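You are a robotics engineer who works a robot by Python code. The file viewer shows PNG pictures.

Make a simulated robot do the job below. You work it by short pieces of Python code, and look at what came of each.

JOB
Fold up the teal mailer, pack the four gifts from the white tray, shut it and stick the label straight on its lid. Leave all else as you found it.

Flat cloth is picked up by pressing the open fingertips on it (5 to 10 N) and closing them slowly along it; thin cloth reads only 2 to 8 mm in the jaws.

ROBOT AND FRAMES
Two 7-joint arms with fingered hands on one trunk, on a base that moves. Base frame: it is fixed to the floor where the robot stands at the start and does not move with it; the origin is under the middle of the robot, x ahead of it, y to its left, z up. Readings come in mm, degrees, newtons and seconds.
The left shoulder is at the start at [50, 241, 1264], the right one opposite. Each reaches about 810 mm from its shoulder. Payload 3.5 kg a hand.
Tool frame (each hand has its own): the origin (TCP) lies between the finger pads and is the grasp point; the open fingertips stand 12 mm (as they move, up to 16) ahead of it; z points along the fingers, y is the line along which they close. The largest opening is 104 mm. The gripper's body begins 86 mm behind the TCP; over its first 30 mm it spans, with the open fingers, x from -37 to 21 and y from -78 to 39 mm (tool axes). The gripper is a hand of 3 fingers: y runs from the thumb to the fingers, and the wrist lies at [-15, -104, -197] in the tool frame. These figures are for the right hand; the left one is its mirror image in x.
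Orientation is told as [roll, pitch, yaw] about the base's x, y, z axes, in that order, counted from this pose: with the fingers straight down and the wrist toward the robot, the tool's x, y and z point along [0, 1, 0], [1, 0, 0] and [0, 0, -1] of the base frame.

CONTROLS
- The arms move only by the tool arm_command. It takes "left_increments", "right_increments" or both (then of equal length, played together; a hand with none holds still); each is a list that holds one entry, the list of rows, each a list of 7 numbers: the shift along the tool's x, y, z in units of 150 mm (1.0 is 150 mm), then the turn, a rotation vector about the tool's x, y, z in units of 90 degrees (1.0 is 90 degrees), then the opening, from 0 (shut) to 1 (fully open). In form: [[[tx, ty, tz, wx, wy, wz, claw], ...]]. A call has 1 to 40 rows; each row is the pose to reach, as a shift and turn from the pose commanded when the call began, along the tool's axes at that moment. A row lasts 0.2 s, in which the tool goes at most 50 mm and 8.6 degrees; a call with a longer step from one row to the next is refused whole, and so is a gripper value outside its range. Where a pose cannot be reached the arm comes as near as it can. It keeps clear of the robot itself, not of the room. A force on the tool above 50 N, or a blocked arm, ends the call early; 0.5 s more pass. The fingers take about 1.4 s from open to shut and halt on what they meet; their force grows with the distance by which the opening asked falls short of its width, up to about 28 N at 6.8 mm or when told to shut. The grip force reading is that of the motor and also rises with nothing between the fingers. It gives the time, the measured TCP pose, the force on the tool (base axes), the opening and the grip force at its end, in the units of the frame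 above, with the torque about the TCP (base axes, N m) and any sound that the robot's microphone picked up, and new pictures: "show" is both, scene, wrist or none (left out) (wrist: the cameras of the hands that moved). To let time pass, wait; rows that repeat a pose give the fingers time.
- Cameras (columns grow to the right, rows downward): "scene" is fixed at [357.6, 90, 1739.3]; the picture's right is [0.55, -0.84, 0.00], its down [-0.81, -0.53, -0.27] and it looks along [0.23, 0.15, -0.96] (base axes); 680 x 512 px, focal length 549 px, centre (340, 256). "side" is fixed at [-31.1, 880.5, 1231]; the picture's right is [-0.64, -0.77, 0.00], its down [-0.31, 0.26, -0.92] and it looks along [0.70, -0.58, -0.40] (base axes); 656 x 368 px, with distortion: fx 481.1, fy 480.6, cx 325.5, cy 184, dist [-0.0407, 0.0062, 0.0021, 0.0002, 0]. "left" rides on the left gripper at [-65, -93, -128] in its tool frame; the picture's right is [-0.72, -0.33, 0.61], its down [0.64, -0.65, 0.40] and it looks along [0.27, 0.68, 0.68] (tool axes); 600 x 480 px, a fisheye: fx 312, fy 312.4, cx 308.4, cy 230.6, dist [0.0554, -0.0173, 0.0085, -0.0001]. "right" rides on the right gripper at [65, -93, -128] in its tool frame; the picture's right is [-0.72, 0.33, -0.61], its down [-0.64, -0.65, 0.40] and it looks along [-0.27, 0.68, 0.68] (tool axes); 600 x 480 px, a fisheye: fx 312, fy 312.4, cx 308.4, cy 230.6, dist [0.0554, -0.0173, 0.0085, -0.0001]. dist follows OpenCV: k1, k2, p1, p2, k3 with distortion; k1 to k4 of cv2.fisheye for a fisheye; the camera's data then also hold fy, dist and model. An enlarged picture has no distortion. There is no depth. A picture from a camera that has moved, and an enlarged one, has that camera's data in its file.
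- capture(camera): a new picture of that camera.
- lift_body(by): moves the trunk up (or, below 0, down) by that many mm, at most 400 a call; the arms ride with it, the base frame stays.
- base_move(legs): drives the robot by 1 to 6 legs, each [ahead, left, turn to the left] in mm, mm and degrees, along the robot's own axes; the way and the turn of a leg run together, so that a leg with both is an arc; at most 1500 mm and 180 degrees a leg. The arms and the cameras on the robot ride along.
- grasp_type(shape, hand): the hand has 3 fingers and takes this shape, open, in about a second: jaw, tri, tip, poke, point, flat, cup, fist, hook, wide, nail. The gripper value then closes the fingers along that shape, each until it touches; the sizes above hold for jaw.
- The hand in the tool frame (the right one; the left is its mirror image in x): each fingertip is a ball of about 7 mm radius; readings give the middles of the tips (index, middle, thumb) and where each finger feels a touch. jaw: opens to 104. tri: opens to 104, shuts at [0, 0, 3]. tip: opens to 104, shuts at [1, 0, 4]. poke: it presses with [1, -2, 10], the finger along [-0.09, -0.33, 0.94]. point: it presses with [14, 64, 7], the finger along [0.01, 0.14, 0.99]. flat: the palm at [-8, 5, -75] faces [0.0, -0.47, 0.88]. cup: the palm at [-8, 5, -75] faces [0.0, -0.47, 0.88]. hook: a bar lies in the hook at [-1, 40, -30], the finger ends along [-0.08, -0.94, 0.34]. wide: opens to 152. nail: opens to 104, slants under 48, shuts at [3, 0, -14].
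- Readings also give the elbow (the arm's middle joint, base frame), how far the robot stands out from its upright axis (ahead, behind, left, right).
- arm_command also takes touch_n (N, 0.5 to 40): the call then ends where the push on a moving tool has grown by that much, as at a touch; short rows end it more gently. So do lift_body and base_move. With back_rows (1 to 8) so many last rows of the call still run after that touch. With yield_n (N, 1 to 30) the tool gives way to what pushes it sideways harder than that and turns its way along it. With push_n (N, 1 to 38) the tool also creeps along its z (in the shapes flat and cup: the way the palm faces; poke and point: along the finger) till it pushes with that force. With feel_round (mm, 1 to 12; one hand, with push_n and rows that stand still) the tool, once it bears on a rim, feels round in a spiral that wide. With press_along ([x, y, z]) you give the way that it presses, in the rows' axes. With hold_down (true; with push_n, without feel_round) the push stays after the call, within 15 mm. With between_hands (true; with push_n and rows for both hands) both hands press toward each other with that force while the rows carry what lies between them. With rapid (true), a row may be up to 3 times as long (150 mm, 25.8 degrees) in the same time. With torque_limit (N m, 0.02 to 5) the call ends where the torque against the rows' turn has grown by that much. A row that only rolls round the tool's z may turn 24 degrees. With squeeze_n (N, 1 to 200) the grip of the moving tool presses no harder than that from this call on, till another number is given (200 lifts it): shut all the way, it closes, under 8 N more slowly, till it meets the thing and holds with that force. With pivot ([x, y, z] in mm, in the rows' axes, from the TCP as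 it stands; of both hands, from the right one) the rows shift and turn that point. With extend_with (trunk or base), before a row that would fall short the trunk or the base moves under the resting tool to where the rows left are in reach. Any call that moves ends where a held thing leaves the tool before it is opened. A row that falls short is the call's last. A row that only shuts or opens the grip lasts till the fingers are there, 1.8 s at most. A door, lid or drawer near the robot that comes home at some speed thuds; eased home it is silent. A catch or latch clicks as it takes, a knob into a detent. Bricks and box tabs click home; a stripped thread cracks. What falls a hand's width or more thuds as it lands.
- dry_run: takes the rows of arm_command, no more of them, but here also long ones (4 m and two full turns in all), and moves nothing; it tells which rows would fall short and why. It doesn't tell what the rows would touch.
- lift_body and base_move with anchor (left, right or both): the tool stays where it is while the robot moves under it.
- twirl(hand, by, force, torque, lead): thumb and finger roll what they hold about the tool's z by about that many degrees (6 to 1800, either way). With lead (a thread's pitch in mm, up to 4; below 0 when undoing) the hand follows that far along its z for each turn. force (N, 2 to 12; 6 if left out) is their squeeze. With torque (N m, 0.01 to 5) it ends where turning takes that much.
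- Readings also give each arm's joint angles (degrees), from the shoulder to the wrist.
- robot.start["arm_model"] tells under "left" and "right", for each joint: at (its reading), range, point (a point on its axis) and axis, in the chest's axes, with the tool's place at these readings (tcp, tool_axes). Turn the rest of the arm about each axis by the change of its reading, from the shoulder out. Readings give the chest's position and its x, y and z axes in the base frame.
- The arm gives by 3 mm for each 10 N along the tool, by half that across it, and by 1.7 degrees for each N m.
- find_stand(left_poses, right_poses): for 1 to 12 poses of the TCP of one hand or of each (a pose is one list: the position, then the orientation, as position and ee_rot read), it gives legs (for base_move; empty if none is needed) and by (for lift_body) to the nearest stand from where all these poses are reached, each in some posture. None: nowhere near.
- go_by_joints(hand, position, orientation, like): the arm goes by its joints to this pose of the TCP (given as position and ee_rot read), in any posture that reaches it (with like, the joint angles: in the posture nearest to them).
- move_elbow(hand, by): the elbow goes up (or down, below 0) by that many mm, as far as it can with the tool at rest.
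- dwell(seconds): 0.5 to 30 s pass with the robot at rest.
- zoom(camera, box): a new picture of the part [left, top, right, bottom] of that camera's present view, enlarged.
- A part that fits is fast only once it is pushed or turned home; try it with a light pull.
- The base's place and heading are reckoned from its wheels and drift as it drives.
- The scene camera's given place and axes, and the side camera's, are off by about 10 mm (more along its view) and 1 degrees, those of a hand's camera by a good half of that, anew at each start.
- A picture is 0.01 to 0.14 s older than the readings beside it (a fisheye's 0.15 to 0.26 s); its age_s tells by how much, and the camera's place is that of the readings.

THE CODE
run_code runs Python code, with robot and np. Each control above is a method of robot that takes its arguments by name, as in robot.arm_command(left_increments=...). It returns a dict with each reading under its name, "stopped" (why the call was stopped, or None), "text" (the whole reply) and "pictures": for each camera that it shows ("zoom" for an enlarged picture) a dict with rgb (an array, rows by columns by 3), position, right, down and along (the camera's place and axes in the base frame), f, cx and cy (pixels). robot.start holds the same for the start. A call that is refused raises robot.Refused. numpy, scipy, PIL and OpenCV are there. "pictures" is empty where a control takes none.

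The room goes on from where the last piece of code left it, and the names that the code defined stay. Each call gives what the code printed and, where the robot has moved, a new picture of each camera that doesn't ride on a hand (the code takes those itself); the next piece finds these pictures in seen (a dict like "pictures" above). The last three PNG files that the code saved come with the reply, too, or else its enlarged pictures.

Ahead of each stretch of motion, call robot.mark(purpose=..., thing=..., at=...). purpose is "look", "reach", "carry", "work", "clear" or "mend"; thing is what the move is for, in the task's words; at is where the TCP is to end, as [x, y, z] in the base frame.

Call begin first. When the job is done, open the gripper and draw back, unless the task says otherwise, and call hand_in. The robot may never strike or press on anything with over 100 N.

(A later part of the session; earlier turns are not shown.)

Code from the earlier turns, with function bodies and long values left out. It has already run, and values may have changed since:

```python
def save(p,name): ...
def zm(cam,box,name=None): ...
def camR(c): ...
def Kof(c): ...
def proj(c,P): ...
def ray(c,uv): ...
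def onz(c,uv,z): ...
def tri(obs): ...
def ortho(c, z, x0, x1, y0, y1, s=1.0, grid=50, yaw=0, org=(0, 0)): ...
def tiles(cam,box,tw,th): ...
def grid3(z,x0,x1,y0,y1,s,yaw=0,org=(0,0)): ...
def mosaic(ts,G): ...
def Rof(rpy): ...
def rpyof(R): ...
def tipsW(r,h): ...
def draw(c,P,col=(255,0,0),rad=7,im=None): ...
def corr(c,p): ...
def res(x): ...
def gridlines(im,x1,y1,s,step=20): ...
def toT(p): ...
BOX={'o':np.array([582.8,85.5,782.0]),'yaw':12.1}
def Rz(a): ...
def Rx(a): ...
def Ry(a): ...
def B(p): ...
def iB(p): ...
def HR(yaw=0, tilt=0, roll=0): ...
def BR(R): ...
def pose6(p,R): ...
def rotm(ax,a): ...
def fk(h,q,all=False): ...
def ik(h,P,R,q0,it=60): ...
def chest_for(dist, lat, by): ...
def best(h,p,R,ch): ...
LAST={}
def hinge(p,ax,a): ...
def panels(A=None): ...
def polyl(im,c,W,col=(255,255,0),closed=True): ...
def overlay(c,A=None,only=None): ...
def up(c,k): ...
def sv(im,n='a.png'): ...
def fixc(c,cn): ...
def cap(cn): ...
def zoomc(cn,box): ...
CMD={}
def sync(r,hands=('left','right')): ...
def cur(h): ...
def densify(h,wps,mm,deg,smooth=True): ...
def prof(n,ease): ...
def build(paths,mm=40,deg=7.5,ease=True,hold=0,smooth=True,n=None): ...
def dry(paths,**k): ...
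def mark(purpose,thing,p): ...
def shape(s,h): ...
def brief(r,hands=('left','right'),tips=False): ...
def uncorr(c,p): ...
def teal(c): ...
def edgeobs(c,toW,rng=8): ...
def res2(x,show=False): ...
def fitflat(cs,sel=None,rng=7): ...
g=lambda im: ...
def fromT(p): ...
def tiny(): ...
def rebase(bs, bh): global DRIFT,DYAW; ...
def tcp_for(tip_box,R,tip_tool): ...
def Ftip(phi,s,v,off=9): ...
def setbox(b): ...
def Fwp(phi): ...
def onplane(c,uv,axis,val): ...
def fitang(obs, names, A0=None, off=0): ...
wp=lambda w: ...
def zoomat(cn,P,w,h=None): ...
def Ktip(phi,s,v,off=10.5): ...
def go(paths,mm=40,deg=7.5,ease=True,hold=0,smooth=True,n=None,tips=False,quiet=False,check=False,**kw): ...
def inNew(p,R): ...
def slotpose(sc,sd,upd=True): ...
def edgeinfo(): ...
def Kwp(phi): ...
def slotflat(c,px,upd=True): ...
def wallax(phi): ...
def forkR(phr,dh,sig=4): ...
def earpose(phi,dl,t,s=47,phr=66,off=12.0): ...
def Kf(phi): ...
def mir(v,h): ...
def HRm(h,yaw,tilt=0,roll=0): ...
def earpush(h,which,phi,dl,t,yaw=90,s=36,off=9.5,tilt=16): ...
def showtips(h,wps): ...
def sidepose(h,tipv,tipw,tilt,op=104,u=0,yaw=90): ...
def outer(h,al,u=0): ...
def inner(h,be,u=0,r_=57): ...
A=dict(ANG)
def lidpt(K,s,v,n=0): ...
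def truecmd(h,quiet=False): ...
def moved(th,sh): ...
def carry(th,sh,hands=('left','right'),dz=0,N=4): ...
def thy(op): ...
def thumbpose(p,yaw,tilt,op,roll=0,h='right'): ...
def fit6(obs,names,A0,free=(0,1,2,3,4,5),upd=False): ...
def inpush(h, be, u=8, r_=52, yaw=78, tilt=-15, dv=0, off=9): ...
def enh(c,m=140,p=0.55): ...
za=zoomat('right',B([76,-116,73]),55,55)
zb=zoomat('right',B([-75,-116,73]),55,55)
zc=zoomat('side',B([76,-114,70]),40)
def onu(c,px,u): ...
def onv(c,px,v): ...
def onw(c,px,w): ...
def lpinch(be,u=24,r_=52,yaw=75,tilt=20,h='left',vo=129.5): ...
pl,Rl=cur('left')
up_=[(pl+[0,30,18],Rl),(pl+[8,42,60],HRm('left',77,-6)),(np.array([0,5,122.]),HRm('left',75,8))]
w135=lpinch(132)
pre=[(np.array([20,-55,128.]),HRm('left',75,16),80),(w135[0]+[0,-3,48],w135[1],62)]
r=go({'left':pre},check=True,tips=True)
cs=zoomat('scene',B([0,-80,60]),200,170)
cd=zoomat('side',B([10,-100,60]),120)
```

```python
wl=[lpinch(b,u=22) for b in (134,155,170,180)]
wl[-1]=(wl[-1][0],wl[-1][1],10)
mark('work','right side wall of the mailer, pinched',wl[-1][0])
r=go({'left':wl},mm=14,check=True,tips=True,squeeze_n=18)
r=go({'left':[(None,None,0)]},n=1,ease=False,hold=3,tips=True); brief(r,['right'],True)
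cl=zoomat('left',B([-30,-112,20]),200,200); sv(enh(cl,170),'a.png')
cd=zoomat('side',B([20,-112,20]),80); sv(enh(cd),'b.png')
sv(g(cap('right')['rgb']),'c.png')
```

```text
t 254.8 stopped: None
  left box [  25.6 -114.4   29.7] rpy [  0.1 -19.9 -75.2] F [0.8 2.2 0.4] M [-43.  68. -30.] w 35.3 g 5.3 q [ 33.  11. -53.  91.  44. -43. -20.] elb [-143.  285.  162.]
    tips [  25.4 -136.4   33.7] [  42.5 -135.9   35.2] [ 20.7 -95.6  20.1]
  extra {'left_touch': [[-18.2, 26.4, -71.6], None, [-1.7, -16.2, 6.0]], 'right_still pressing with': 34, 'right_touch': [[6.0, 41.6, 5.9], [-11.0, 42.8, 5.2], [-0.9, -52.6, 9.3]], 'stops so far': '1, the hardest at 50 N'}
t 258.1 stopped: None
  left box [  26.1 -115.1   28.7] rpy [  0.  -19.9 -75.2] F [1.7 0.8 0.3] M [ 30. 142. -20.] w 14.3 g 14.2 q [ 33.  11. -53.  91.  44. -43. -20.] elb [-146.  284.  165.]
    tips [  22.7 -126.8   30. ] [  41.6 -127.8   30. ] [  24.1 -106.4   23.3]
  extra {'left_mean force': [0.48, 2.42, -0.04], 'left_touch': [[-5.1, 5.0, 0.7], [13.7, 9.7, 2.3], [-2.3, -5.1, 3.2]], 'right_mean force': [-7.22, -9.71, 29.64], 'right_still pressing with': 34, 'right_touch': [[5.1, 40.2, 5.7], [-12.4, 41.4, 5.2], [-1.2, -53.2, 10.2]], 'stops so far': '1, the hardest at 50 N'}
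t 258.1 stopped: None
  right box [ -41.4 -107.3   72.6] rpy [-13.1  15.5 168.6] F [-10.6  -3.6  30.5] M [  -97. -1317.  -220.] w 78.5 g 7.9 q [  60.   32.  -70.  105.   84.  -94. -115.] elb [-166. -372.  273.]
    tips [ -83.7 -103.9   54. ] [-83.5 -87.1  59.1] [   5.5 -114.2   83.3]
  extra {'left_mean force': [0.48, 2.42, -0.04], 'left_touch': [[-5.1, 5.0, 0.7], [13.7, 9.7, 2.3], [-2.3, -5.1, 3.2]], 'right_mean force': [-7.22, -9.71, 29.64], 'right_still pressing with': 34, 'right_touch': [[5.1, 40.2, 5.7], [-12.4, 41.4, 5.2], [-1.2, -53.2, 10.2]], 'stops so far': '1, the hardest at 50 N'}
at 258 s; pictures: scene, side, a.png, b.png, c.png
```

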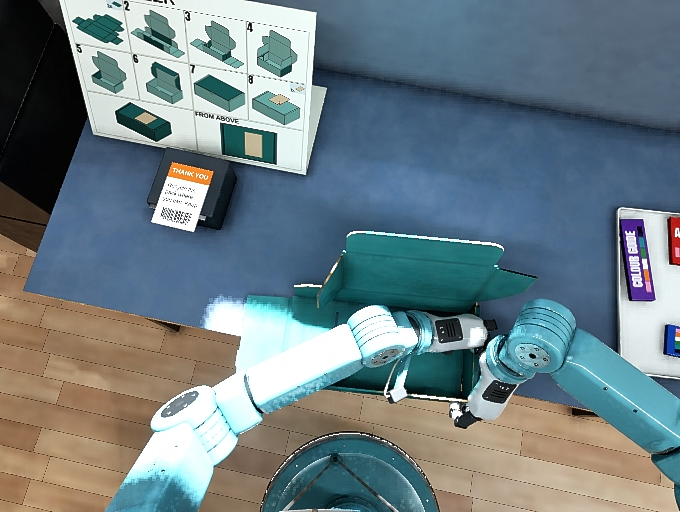

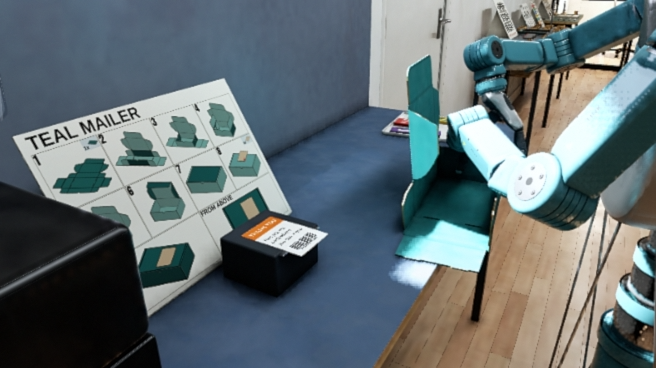

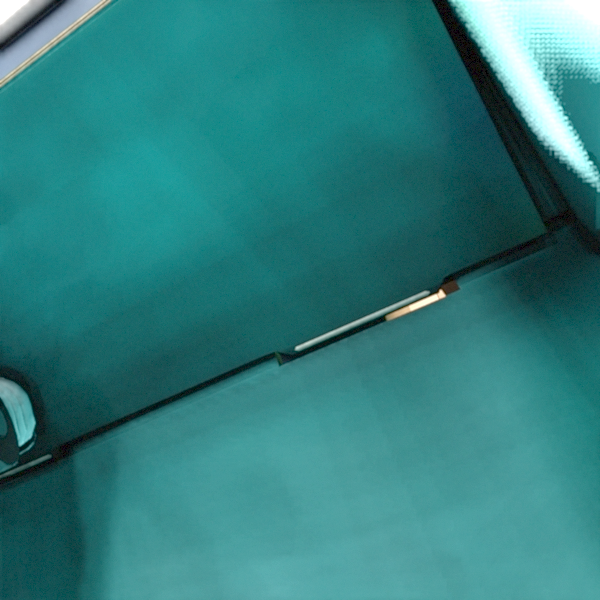

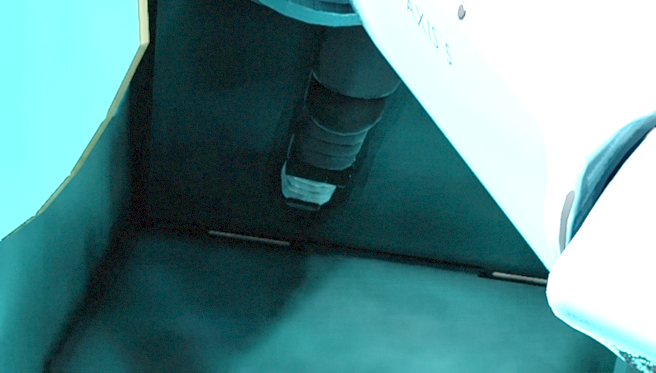

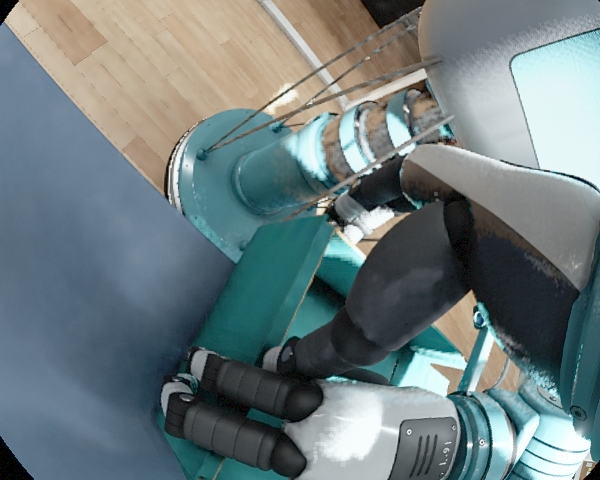

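```python
CMD['right']=truecmd('right'); pr,Rr=cur('right')
R1=HR(172,-14,-12)
wr=[(np.array([-50,-111,84.]),R1,76),(np.array([-56,-135,115.]),HR(165,-10,-12),70),(np.array([-25,-195,165.]),HR(110,0,-6),60),(np.array([45,-185,222.]),HR(45,0,-2),52),(lidpt(80,232,-152),HR(12,-4),46),(lidpt(80,172,-152),HR(8,-4),36)]
dry({'right':wr+[(lidpt(93,172,-152),HR(8,2),36)]})
```

```text
right 9 res 0.3 true cmd [ -39.2 -106.4   58.7] [-12.3  13.3 169.1]
27 rows: every row is in reach
right fingertips at the last pose, as now bent (base frame): [[659.0, -16.0, 949.0], [669.0, -29.0, 951.0], [587.0, -77.0, 948.0]]
at 258 s; pictures: scene, side
```

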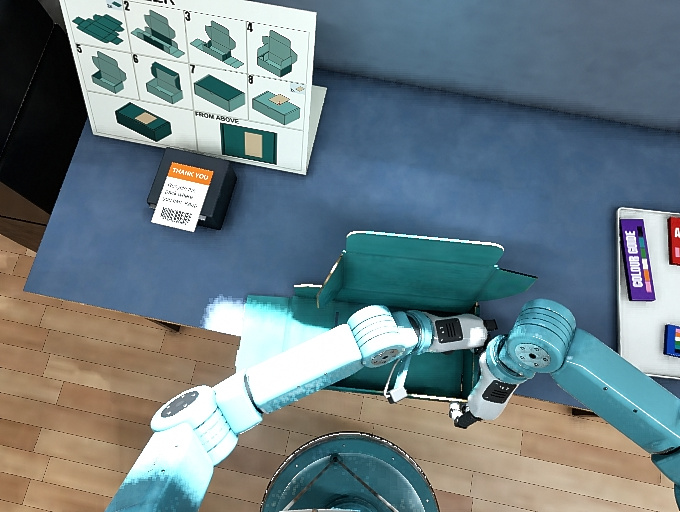

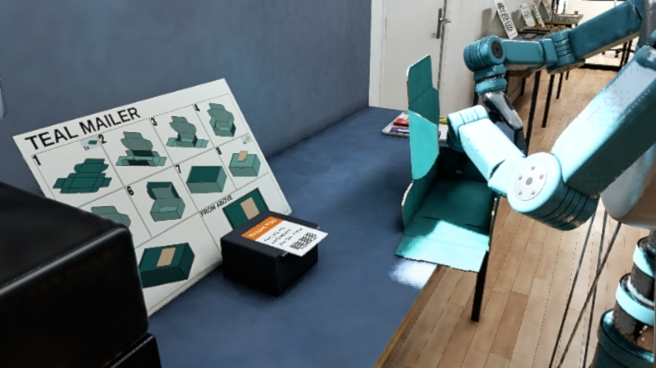

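```python
pl,Rl=cur('left')
mark('reach','right dust flap of the mailer, to pull the back wall upright',wr[-1][0])
r=go({'left':[(pl+[0,0,-3.5],Rl)],'right':wr[:1]},n=3,ease=False,tips=True,squeeze_n=18)
r=go({'right':wr[1:]},check=True,tips=True); brief(r,['left'],True)
A.update(SR=90,AR=70,IR=110,F=90,K=80,FR=90,KR=90,DL=50)
cs=zoomat('scene',B([40,0,100]),320); sv(overlay(dict(cs,rgb=g(cs['rgb'])),A),'a.png')
cd=zoomat('side',B([40,0,110]),260); sv(overlay(dict(cd,rgb=g(cd['rgb'])),A),'b.png')
sv(g(cap('right')['rgb']),'c.png')
```

```text
t 259.7 stopped: stopped in row 3 (right hand): the held thing left the tool; the commanded pose is now the measured one
  left box [  26.3 -115.2   28.3] rpy [  0.2 -20.1 -75.6] F [ 0.2 -0.7 -0.1] M [ -1. -22. -50.] w 12.8 g 17.7 q [ 33.  11. -53.  91.  44. -43. -20.] elb [-145.  287.  165.]
    tips [  22.5 -126.4   28.7] [  39.1 -126.7   30.4] [  24.7 -107.    23.8]
  right box [ -50.9 -110.5   82.7] rpy [-12.3  13.6 168.8] F [ 0.2 -0.1 -0.2] M [22. -1. 20.] w 76.0 g 0.0 q [  61.   33.  -70.  107.   87.  -96. -113.] elb [-170. -370.  276.]
    tips [ -93.6 -107.2   66.7] [-91.1 -90.5  71. ] [  -6.8 -119.1   90.2]
  extra {'left_touch': [[-5.4, 4.7, 0.9], [11.5, 10.0, 2.2], [-1.0, -4.8, 3.3]], 'stops so far': '1, the hardest at 50 N', 'stopped in row 3 (right hand)': 'the held thing left the tool; the commanded pose is now the measured one'}
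t 265.3 stopped: None
  right box [ 107.6 -151.   170. ] rpy [-0.1  4.   7.9] F [ 0.2 -0.   0.1] M [ -1. -22. -20.] w 35.6 g 0.1 q [ 67.  35. -62. 107.  45. -82.  45.] elb [-155. -384.  308.]
    tips [ 130.1 -142.2  164.3] [ 134.7 -158.2  164.7] [  83.6 -154.8  168.5]
  extra {'left_touch': [[-3.3, 5.1, 1.7], [12.4, 9.7, 2.1], [-0.9, -6.0, 2.7]], 'stops so far': '1, the hardest at 50 N'}
t 265.3 stopped: None
  left box [  26.6 -115.    28.6] rpy [  0.2 -20.  -75.6] F [0.5 0.2 2.2] M [  63.   12. -100.] w 10.9 g 18.2 q [ 33.  11. -53.  91.  44. -43. -20.] elb [-145.  287.  165.]
    tips [  24.1 -125.5   29.6] [  39.4 -126.5   30.7] [  24.6 -107.6   23.9]
  extra {'left_touch': [[-3.3, 5.1, 1.7], [12.4, 9.7, 2.1], [-0.9, -6.0, 2.7]], 'stops so far': '1, the hardest at 50 N'}
at 265 s; pictures: scene, side, a.png, b.png, c.png
```

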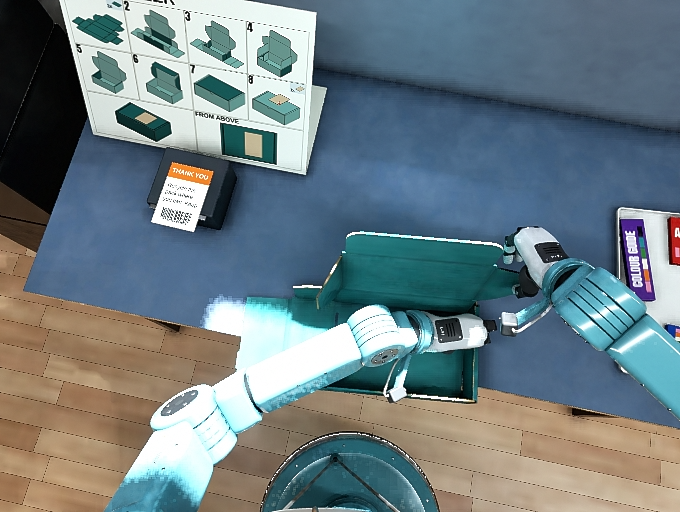

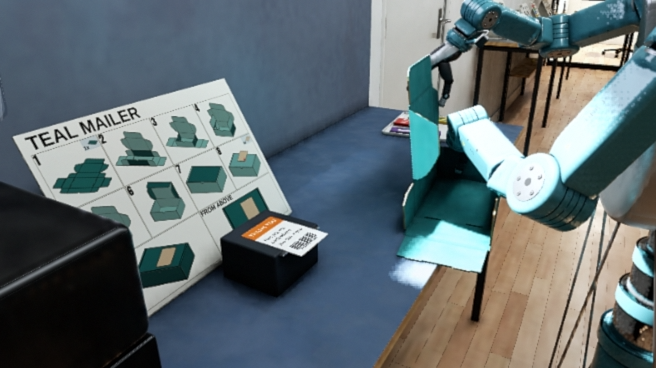

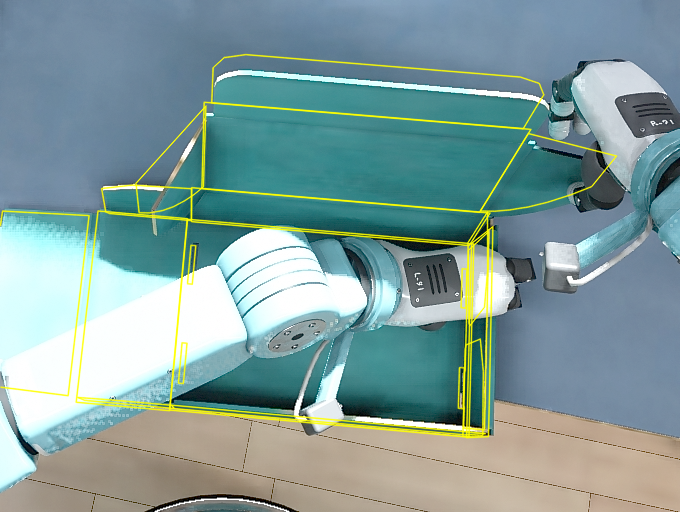

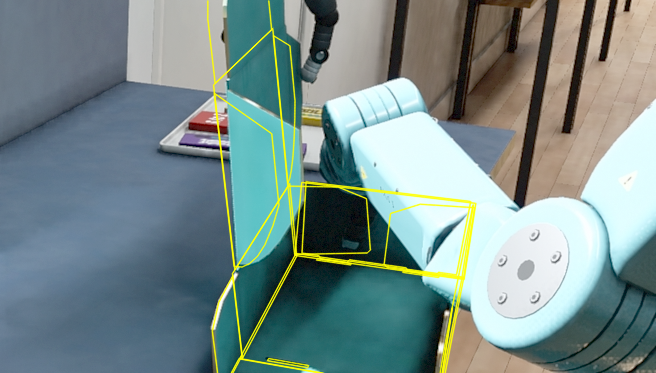

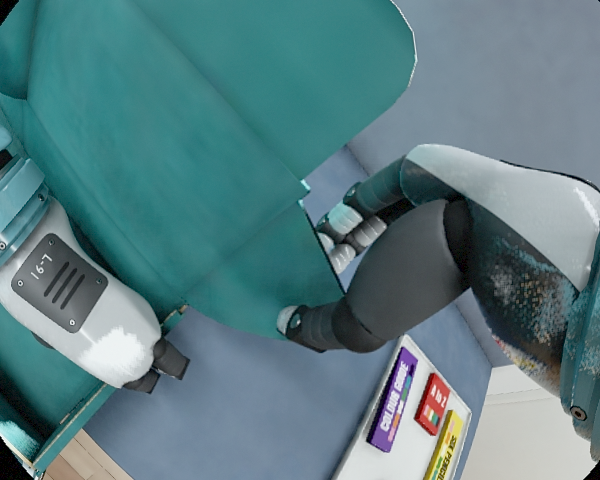

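```python
CMD['left']=truecmd('left'); pl,Rl=cur('left')
wr=[(np.array([86,-151,170.]),HR(8,-2)),(np.array([57,-151,173.]),HR(8,3))]
mark('work','back wall of the mailer, pulled upright',wr[-1][0])
r=go({'right':wr,'left':[(pl+[0,0,-3],Rl)]},n=6,hold=2,check=True,tips=True)
A.update(K=89,L=5,DL=70)
cs=zoomat('scene',B([30,-40,80]),240); sv(overlay(dict(cs,rgb=g(cs['rgb'])),A,only=['K','F','base','L']),'a.png')
cl=zoomat('left',B([-30,-112,20]),200,200); sv(enh(cl,170),'b.png')
cz=zoomat('right',B([70,-115,70]),130,130); sv(enh(cz,170),'c.png')
```

```text
left 9 res 0.3 true cmd [  24.6 -115.3   29.4] [  0.1 -20.1 -75.4]
t 267.4 stopped: None
  right box [  56.2 -149.5  173.6] rpy [-0.1 -3.1  8. ] F [ 0.7  0.2 -1. ] M [ -6. -54.  10.] w 36.9 g 0.1 q [ 61.  42. -61. 125.  37. -83.  54.] elb [-195. -412.  294.]
    tips [  81.2 -140.3  171.3] [  83.  -156.6  171. ] [  30.7 -152.2  168.4]
  left box [  26.3 -115.7   29. ] rpy [  0.2 -20.3 -75.6] F [-2.1  1.8  8.6] M [ 89. -24. -80.] w 10.9 g 18.1 q [ 33.  11. -53.  91.  45. -43. -21.] elb [-145.  287.  165.]
    tips [  23.8 -126.2   30.1] [  39.1 -127.3   31.1] [  24.3 -108.4   24.3]
  extra {'left_mean force': [-1.18, 0.8, 7.6], 'left_touch': [[-4.0, 4.7, 1.9], [11.7, 10.2, 1.8], [-1.3, -5.4, 3.8]], 'right_mean force': [0.98, 0.49, -0.26], 'right_touch': [[6.9, 21.0, 4.3], None, None], 'stops so far': '1, the hardest at 50 N'}
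at 267 s; pictures: scene, side, a.png, b.png, c.png
```

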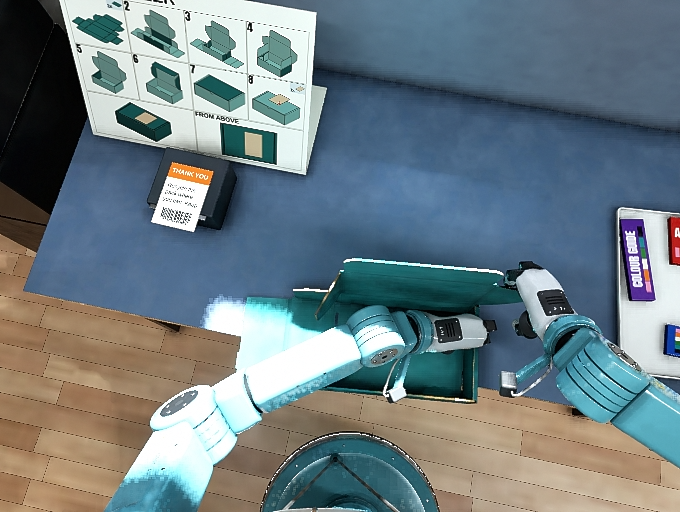

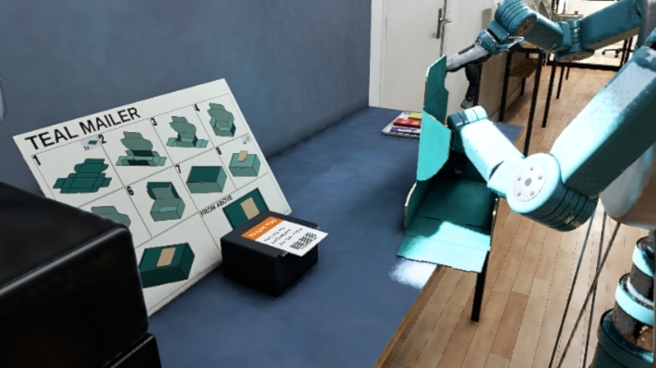

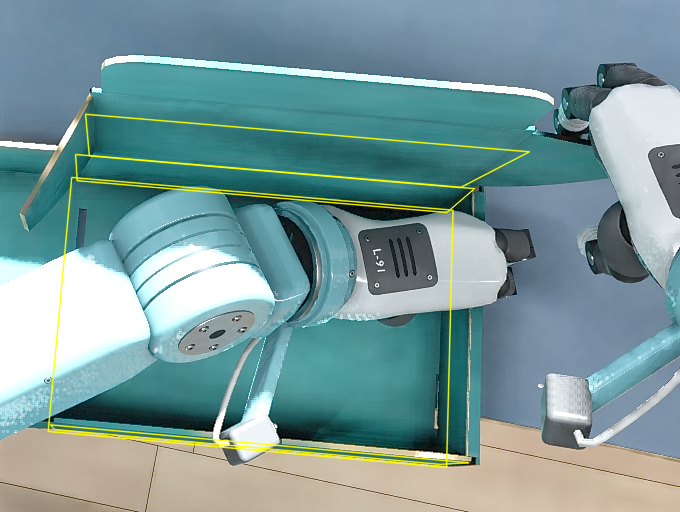

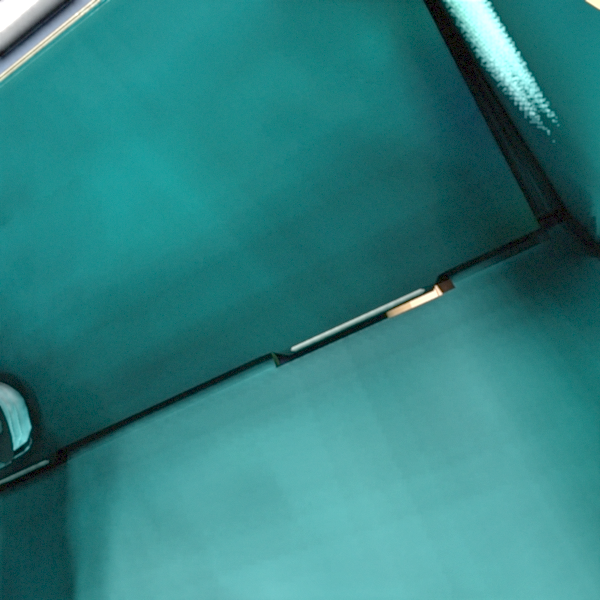

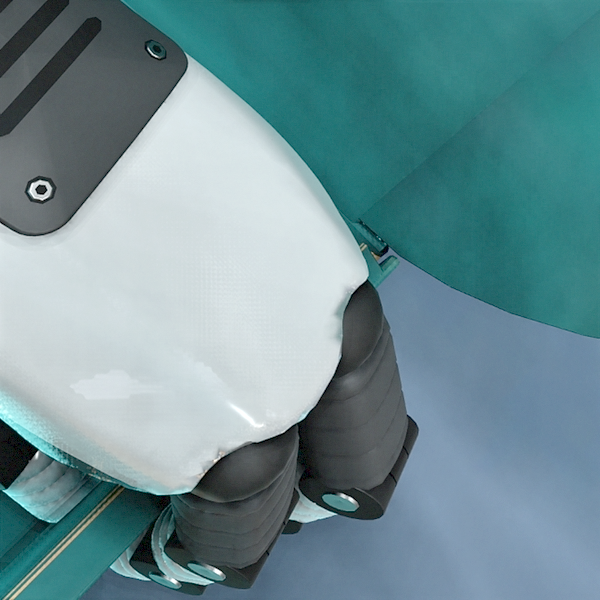

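```python
mark('work','right side wall of the mailer, tabs pressed home',cur('left')[0]+[0,-2,-8])
r=go({'left':[(None,None,None)]},n=7,ease=False,push_n=24,tips=True); brief(r,['right'])
print([l for l in r['text'].split('\n') if any(k in l.lower() for k in ('sound','click','heard','micro'))])
cl=zoomat('left',B([-30,-112,20]),200,200); sv(enh(cl,170),'b.png')
cd=zoomat('side',B([20,-112,20]),80); sv(enh(cd),'a.png'); tiny()
```

```text
t 269.2 stopped: None
  left box [  27.3 -119.3   24.9] rpy [  0.3 -20.6 -75.6] F [-3.7  7.1 19.7] M [135.  19.  10.] w 12.9 g 18.1 q [ 33.  10. -54.  90.  45. -42. -22.] elb [-146.  283.  161.]
    tips [  23.7 -130.4   25.1] [  40.1 -130.8   27.1] [  26.8 -112.5   21. ]
  extra {'left_mean force': [-5.61, 4.26, 18.04], 'left_touch': [[-4.7, 5.7, 2.0], [11.0, 10.7, 1.7], [-0.9, -4.0, 2.7]], 'right_mean force': [0.41, 0.13, -0.05], 'right_touch': [[6.9, 18.9, 4.7], None, None], 'stops so far': '1, the hardest at 50 N'}
t 269.2 stopped: None
  right box [  56.9 -149.9  174. ] rpy [-0.1 -3.1  8. ] F [ 0.  -0.6 -0.3] M [-4. 14.  0.] w 36.0 g 0.2 q [ 61.  42. -61. 125.  37. -83.  54.] elb [-195. -412.  294.]
  extra {'left_mean force': [-5.61, 4.26, 18.04], 'left_touch': [[-4.7, 5.7, 2.0], [11.0, 10.7, 1.7], [-0.9, -4.0, 2.7]], 'right_mean force': [0.41, 0.13, -0.05], 'right_touch': [[6.9, 18.9, 4.7], None, None], 'stops so far': '1, the hardest at 50 N'}
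[]
at 269 s; pictures: scene, side, b.png, a.png, t.png
```

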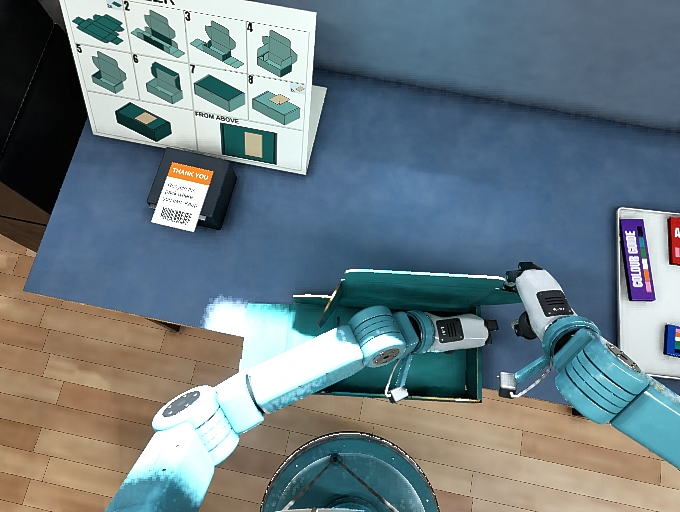

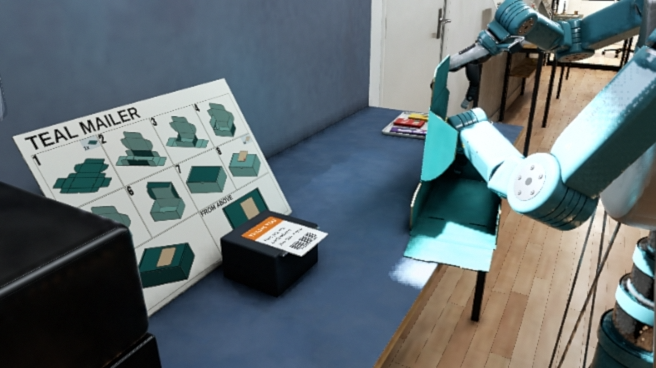

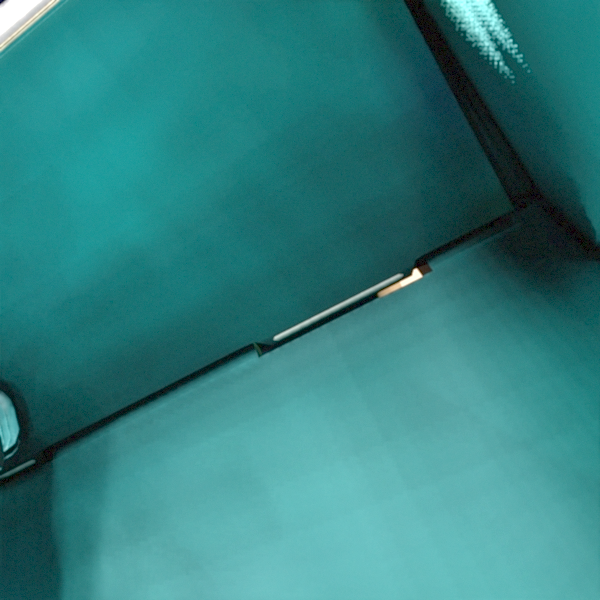

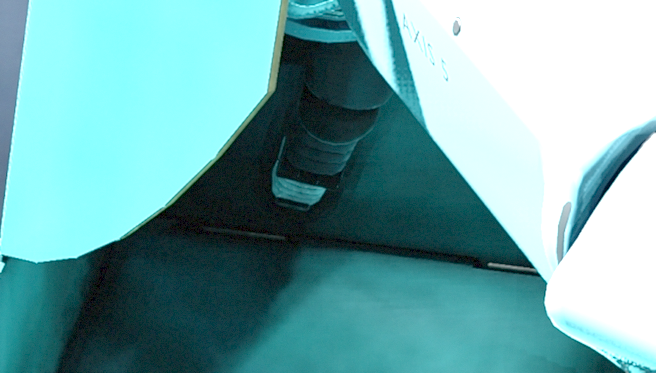

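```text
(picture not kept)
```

```python
CMD['left']=truecmd('left'); pl,Rl=cur('left')
def fingpose(p,yaw,tilt,op,h='right',roll=0):
    R=HRm(h,yaw,tilt,roll); f=mir(np.array([-2.5,op/2+6.8,np.interp(op,[0,60,104],[4,4.2,3.4])]),h); return (np.array(p,float)-R@f,R,op)
top=fingpose([-26,-116.5,100],86,6,50)
wr=[(np.array([66,-153,190.]),HR(10,2),44),(np.array([62,-160,228.]),HR(20,2),48),(np.array([10,-170,205.]),HR(50,4),50),(np.array([-24,-152,140.]),HR(80,6),50),top]
mark('reach','top of the right side wall',top[0])
r=go({'left':[(np.array([26.3,-118.3,23.5]),HRm('left',75.5,20))]},n=2,ease=False,tips=True)
r=go({'right':wr},check=True,tips=True); brief(r,['left'],True)
cs=zoomat('scene',B([0,-80,80]),200); sv(overlay(dict(cs,rgb=g(cs['rgb'])),A,only=['K','F','base','IR','SR']),'a.png')
cl=cap('left'); sv(overlay(dict(cl,rgb=g(cl['rgb'])),A,only=['F','base','IR']),'b.png')
cz=zoomat('right',B([-35,-115,75]),260,260); sv(overlay(dict(cz,rgb=enh(cz,170)),A,only=['F','SR','IR']),'c.png')
```

```text
left 8 res 0.4 true cmd [  25.3 -118.9   15.8] [  0.1 -20.1 -75.4]
t 270.0 stopped: None
  left box [  28.5 -119.3   25.6] rpy [  0.3 -20.1 -75.5] F [-1.3  1.6  7.3] M [131.  55. -40.] w 12.4 g 17.6 q [ 33.  10. -54.  90.  45. -42. -21.] elb [-146.  283.  161.]
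    tips [  24.9 -130.4   25.7] [  41.3 -130.8   27.7] [  28.  -112.4   21.7]
  extra {'left_touch': [[-5.4, 6.2, 2.2], [11.0, 9.8, 1.7], [-1.0, -3.4, 1.5]], 'stops so far': '1, the hardest at 50 N'}
t 273.2 stopped: None
  right box [ -34.4 -152.2  102.1] rpy [ 0.  -6.1 86.2] F [-0.8  0.3 -0.6] M [-41. -35.  60.] w 49.6 g 0.0 q [ 51.  53. -59. 111.  95. -62. -52.] elb [-249. -445.  291.]
    tips [ -38.7 -119.6  101.2] [ -21.2 -121.1  101.6] [ -36.2 -184.4   95.4]
  extra {'left_touch': [[-5.3, 6.3, 2.6], [11.7, 10.3, 2.4], [-0.5, -3.8, 1.7]], 'stops so far': '1, the hardest at 50 N'}
t 273.2 stopped: None
  left box [  28.5 -119.3   25.5] rpy [  0.3 -20.1 -75.5] F [-0.5  1.8  7.3] M [68. 43.  0.] w 12.4 g 18.1 q [ 33.  10. -54.  90.  45. -42. -21.] elb [-146.  285.  162.]
    tips [  24.9 -130.4   25.6] [  41.3 -130.8   27.6] [  28.  -112.4   21.6]
  extra {'left_touch': [[-5.3, 6.3, 2.6], [11.7, 10.3, 2.4], [-0.5, -3.8, 1.7]], 'stops so far': '1, the hardest at 50 N'}
at 273 s; pictures: scene, side, a.png, b.png, c.png
```

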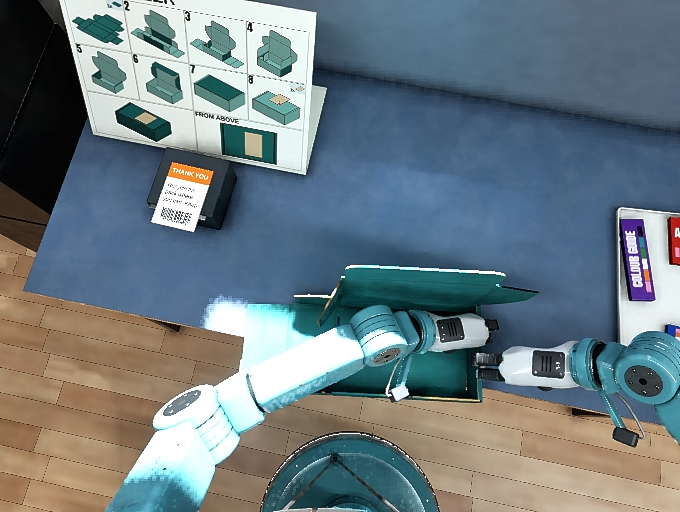

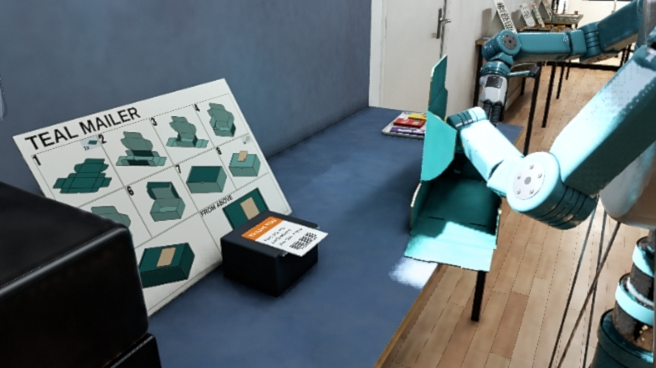

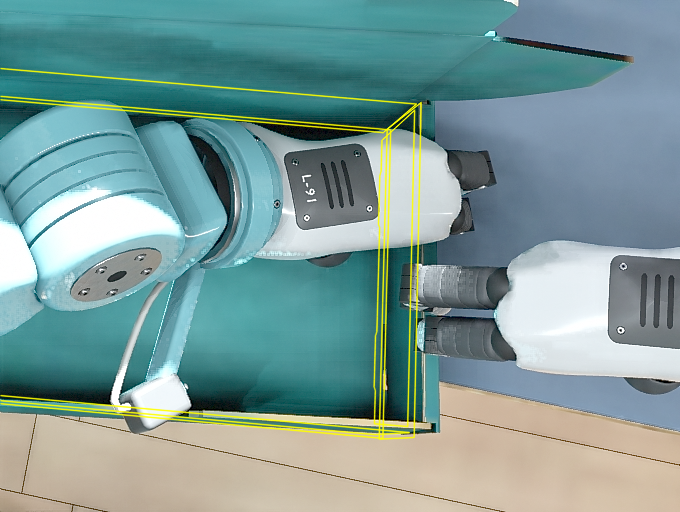

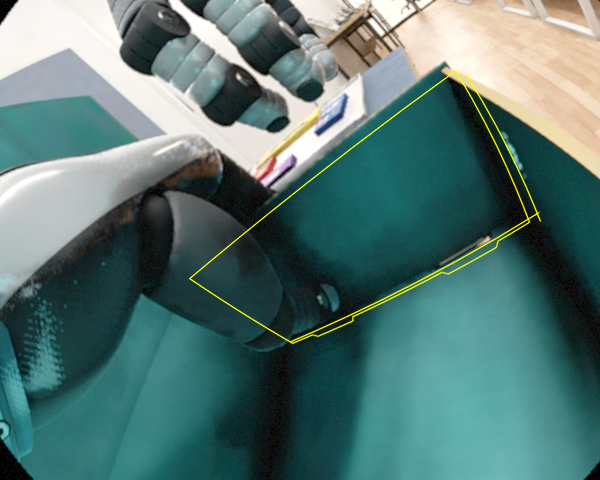

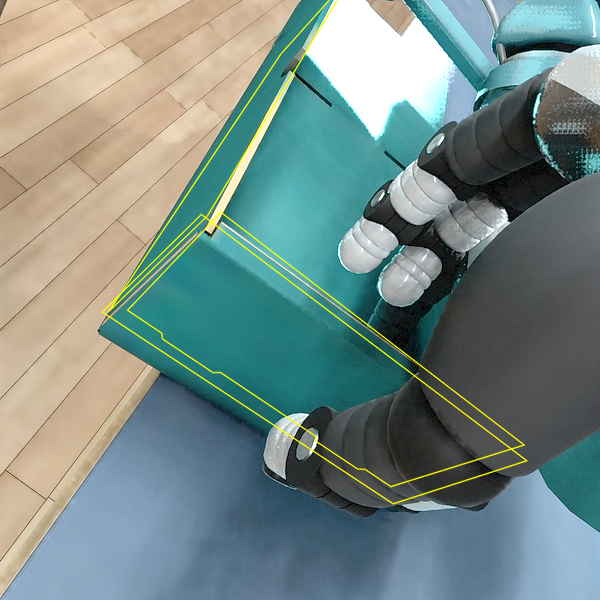

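```python
BOX['o']=B([4.5,-5.8,0]); BOX['yaw']-=1.3
brief(LAST['r'],tips=True); sync(LAST['r'],['right'])
tp=np.mean([iB(t) for t in tipsW(LAST['r'],'right')[:2]],0); pr,Rr=cur('right'); ft=Rr.T@(tp-pr)
Rn=HR(89,3); tgt=np.array([-29,-113.6,85.5])
mark('work','top of the right side wall, pressed down',tgt-Rn@ft-[0,0,4])
r=go({'right':[(tgt-Rn@ft,Rn)]},n=3,tips=True)
r=go({'right':[(None,None,None)]},n=8,ease=False,push_n=33,tips=True); brief(r,['left'],True)
cl=zoomat('left',B([-30,-112,20]),200,200); sv(enh(cl,170),'b.png')
cz=zoomat('right',B([-55,-115,75]),130,130); sv(enh(cz,170),'c.png')
cd=zoomat('side',B([20,-112,20]),80); sv(enh(cd),'a.png')
```

```text
t 273.2 stopped: None
  left box [  26.6 -112.9   25.5] rpy [  0.3 -20.1 -74.2] F [-0.5  1.8  7.3] M [67. 45.  0.] w 12.4 g 18.1 q [ 33.  10. -54.  90.  45. -42. -21.] elb [-157.  287.  162.]
    tips [  23.3 -124.1   25.6] [  39.7 -124.1   27.6] [  25.9 -106.    21.6]
  right box [ -35.6 -147.2  102.1] rpy [ 0.  -6.1 87.5] F [-0.8  0.3 -0.6] M [-40. -36.  60.] w 49.6 g 0.0 q [ 51.  53. -59. 111.  95. -62. -52.] elb [-244. -445.  291.]
    tips [ -40.6 -114.8  101.2] [ -23.  -115.9  101.6] [ -36.6 -179.5   95.4]
  extra {'left_touch': [[-5.3, 6.3, 2.6], [11.7, 10.3, 2.4], [-0.5, -3.8, 1.7]], 'stops so far': '1, the hardest at 50 N'}
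t 274.1 stopped: None
  right box [ -28.9 -143.    86.6] rpy [-0.3 -2.9 88.6] F [ 0.5 -0.1 -0.5] M [ 22. -22.   0.] w 49.6 g 0.0 q [ 52.  50. -62. 109.  91. -63. -51.] elb [-233. -436.  287.]
    tips [ -34.5 -110.8   83.9] [ -17.  -111.6   84.4] [ -29.3 -175.6   81.7]
  extra {'left_touch': [[-4.6, 5.2, 1.7], [11.3, 9.8, 1.5], [0.5, -3.0, 2.0]], 'stops so far': '1, the hardest at 50 N'}
t 276.2 stopped: None
  right box [ -28.7 -140.4   40.5] rpy [-0.3 -3.1 88.7] F [-0.4  2.8  1.8] M [67. 22. 30.] w 50.4 g 0.2 q [ 48.  47. -63. 104.  89. -60. -56.] elb [-236. -426.  266.]
    tips [ -34.4 -108.1   37.9] [ -17.4 -108.4   39.2] [ -29.  -172.9   35.5]
  extra {'left_mean force': [-0.49, 0.05, 7.35], 'left_touch': [[-5.7, 6.1, 1.5], [11.0, 11.0, 1.8], [-0.3, -2.5, 1.6]], 'right_mean force': [-0.96, 1.74, 1.32], 'right_touch': [[4.6, 24.7, 4.1], [-11.9, 27.1, 2.8], None], 'stops so far': '1, the hardest at 50 N'}
t 276.2 stopped: None
  left box [  26.7 -113.4   25.4] rpy [  0.2 -20.2 -74. ] F [ 0.1 -0.   7.2] M [192.   4. -30.] w 12.4 g 17.7 q [ 33.  10. -54.  90.  45. -42. -21.] elb [-156.  289.  163.]
    tips [  23.4 -124.6   25.5] [  39.8 -124.6   27.5] [  26.  -106.6   21.5]
  extra {'left_mean force': [-0.49, 0.05, 7.35], 'left_touch': [[-5.7, 6.1, 1.5], [11.0, 11.0, 1.8], [-0.3, -2.5, 1.6]], 'right_mean force': [-0.96, 1.74, 1.32], 'right_touch': [[4.6, 24.7, 4.1], [-11.9, 27.1, 2.8], None], 'stops so far': '1, the hardest at 50 N'}
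at 276 s; pictures: scene, side, b.png, c.png, a.png
```

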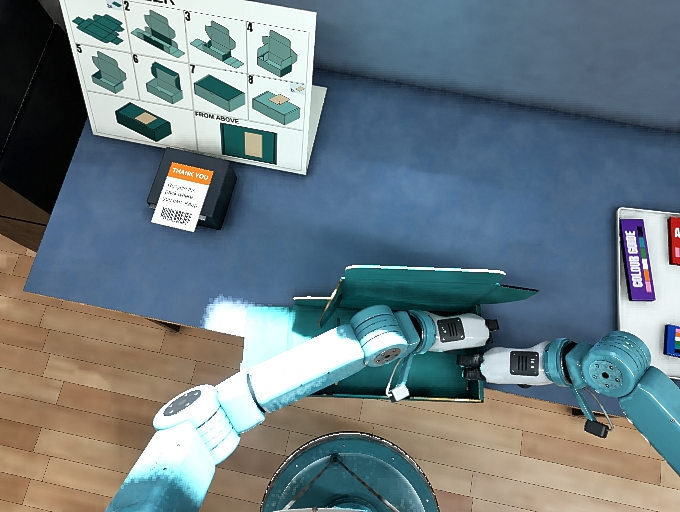

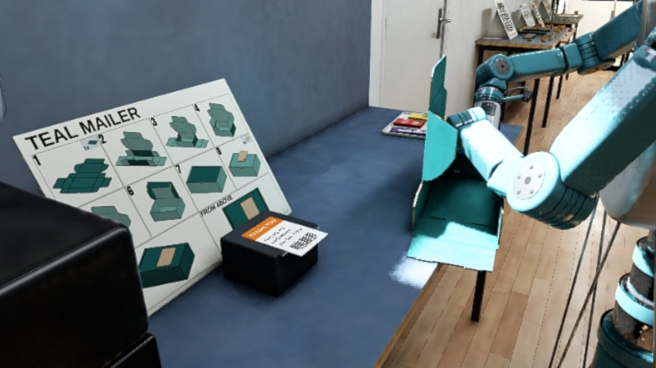

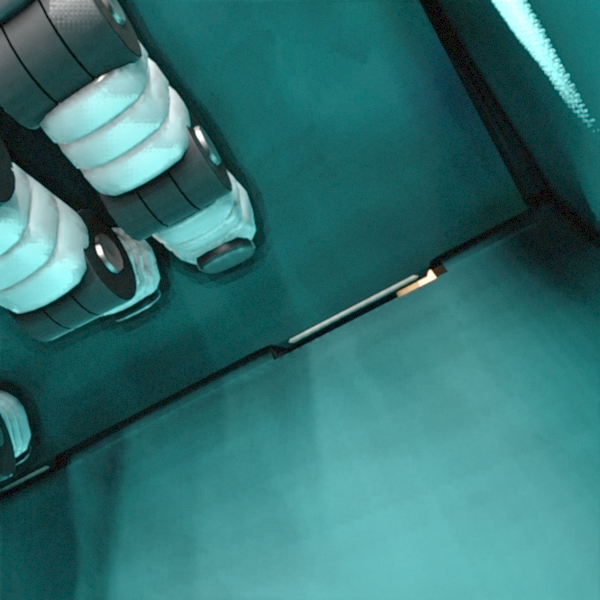

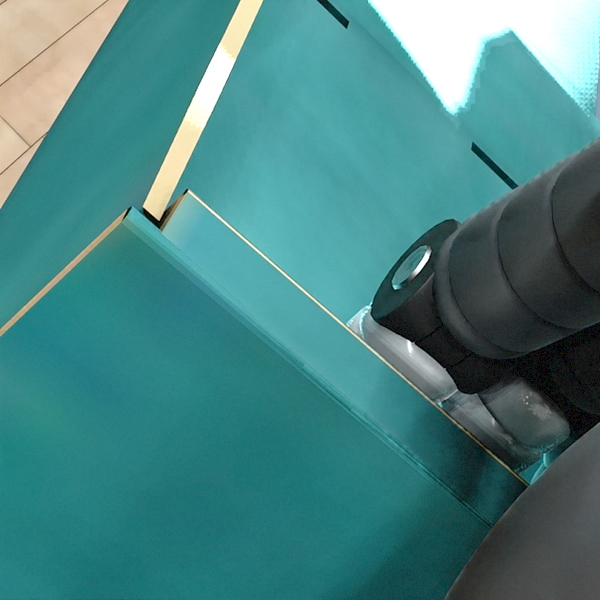

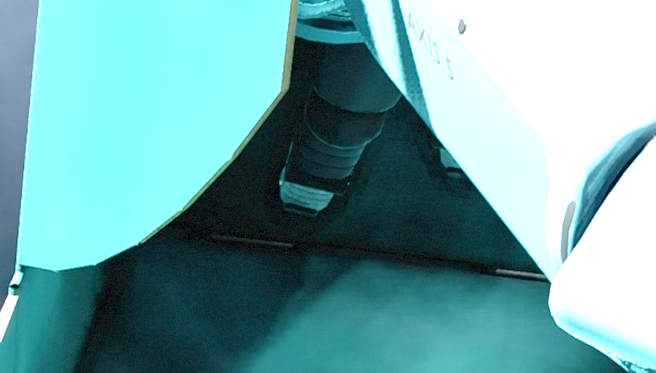

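```python
CMD['right']=truecmd('right'); pr,Rr=cur('right')
r=LAST['r']; ft=(np.array(r['right_fingertips'])[:2]).mean(0); print(ft)
Rn=HR(89.5,1.5); P_=lambda v,w:np.array([-27,v,w])-Rn@ft
mark('work','top of the right side wall, pressed down',P_(-116.8,82))
r=go({'right':[(P_(-105.5,70),Rn),(P_(-108,91),Rn),(P_(-116.8,92),Rn),(P_(-116.8,85.5),Rn)]},mm=25,hold=2,tips=True)
tp=np.mean([iB(t) for t in tipsW(r,'right')[:2]],0); print(tp)
cz=zoomat('right',B([-35,-117,78]),130,130); sv(enh(cz,170),'c.png')
cl=zoomat('left',B([-25,-115,78]),130,130); sv(enh(cl,200),'b.png')
```

```text
right 7 res 0.2 true cmd [ -29.3 -141.3   39.6] [-0.2 -2.9 88.8]
[-2.1 32.   3.7]
t 278.1 stopped: None
  right box [ -30.8 -147.5   88.9] rpy [ 0.1 -1.6 89.7] F [ 0.8 -0.   1.5] M [ 54. -27. -40.] w 50.1 g 0.0 q [ 52.  50. -61. 109.  91. -66. -51.] elb [-232. -432.  286.]
    tips [ -37.1 -115.4   85.5] [ -19.6 -115.9   85.7] [ -30.6 -180.2   84.8]
  extra {'left_mean force': [-0.47, 0.47, 7.39], 'left_touch': [[-4.6, 6.0, 1.2], [10.5, 10.2, 1.9], [-0.9, -2.8, 1.2]], 'right_mean force': [0.53, -0.08, 0.98], 'right_touch': [None, [-6.9, 31.3, 11.9], None], 'stops so far': '1, the hardest at 50 N'}
[ -28.3 -115.7   85.6]
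at 278 s; pictures: scene, side, c.png, b.png
```

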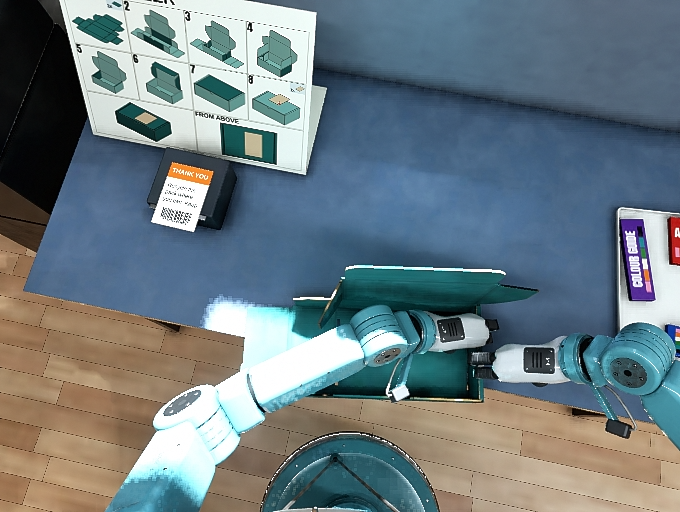

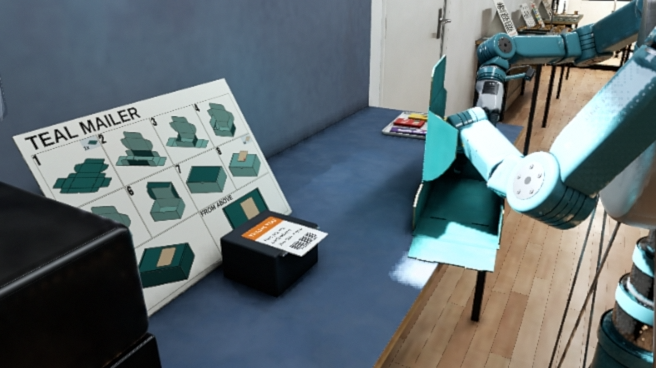

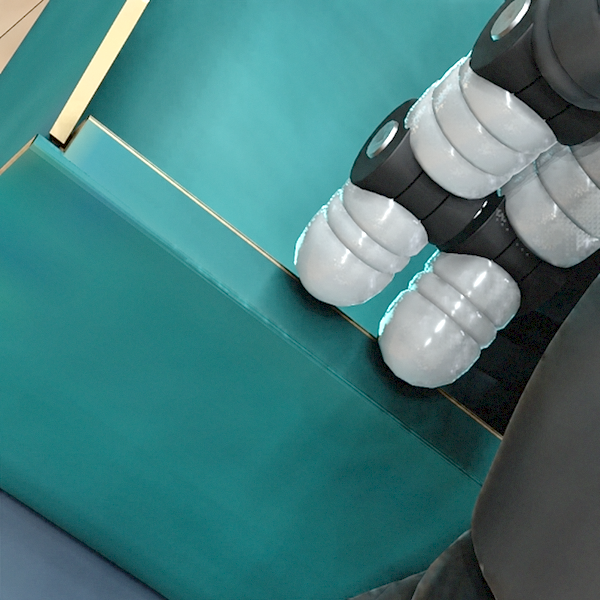

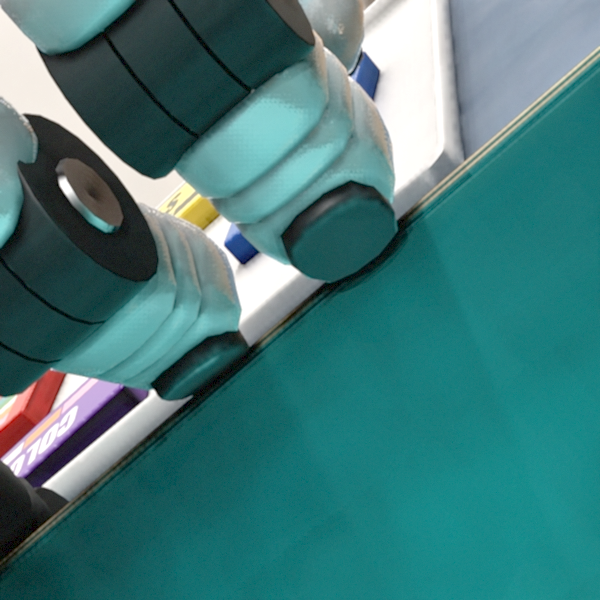

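```python
pr,Rr=cur('right')
r=go({'right':[(pr+[0,-1.5,0],Rr)]},n=1,ease=False,hold=7,push_n=33,tips=True); brief(r,['left'],True)
cl=zoomat('left',B([-30,-112,20]),200,200); sv(enh(cl,170),'b.png')
cz=zoomat('right',B([-45,-115,75]),130,130); sv(enh(cz,170),'c.png')
cd=zoomat('side',B([20,-112,20]),80); sv(enh(cd),'a.png')
```

```text
t 280.2 stopped: None
  right box [ -29.5 -143.9   83.9] rpy [-0.9 -4.2 90. ] F [-3.9 -1.5 37.5] M [1024. -210.   90.] w 48.5 g 0.1 q [ 51.  50. -60. 108.  93. -64. -55.] elb [-236. -436.  285.]
    tips [ -35.8 -111.8   81.8] [ -19.  -114.7   83.2] [ -29.  -176.4   78.3]
  extra {'left_mean force': [2.59, -0.35, 5.52], 'left_touch': [[-5.0, 6.0, 2.4], [10.4, 10.0, 2.1], [0.3, -3.0, 2.8]], 'right_mean force': [-2.79, -0.97, 28.43], 'right_touch': [None, [-8.0, 27.0, 11.6], None], 'heard': 'click, click', 'stops so far': '1, the hardest at 50 N'}
t 280.2 stopped: None
  left box [  26.3 -112.8   25.7] rpy [  0.4 -20.4 -74.2] F [ 3.1 -1.4  5.2] M [85. 58.  0.] w 11.9 g 17.9 q [ 33.  10. -54.  89.  45. -42. -21.] elb [-156.  286.  166.]
    tips [  23.  -124.    25.8] [  39.4 -124.    27.9] [  25.7 -105.9   21.8]
  extra {'left_mean force': [2.59, -0.35, 5.52], 'left_touch': [[-5.0, 6.0, 2.4], [10.4, 10.0, 2.1], [0.3, -3.0, 2.8]], 'right_mean force': [-2.79, -0.97, 28.43], 'right_touch': [None, [-8.0, 27.0, 11.6], None], 'heard': 'click, click', 'stops so far': '1, the hardest at 50 N'}
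at 280 s; pictures: scene, side, b.png, c.png, a.png
```

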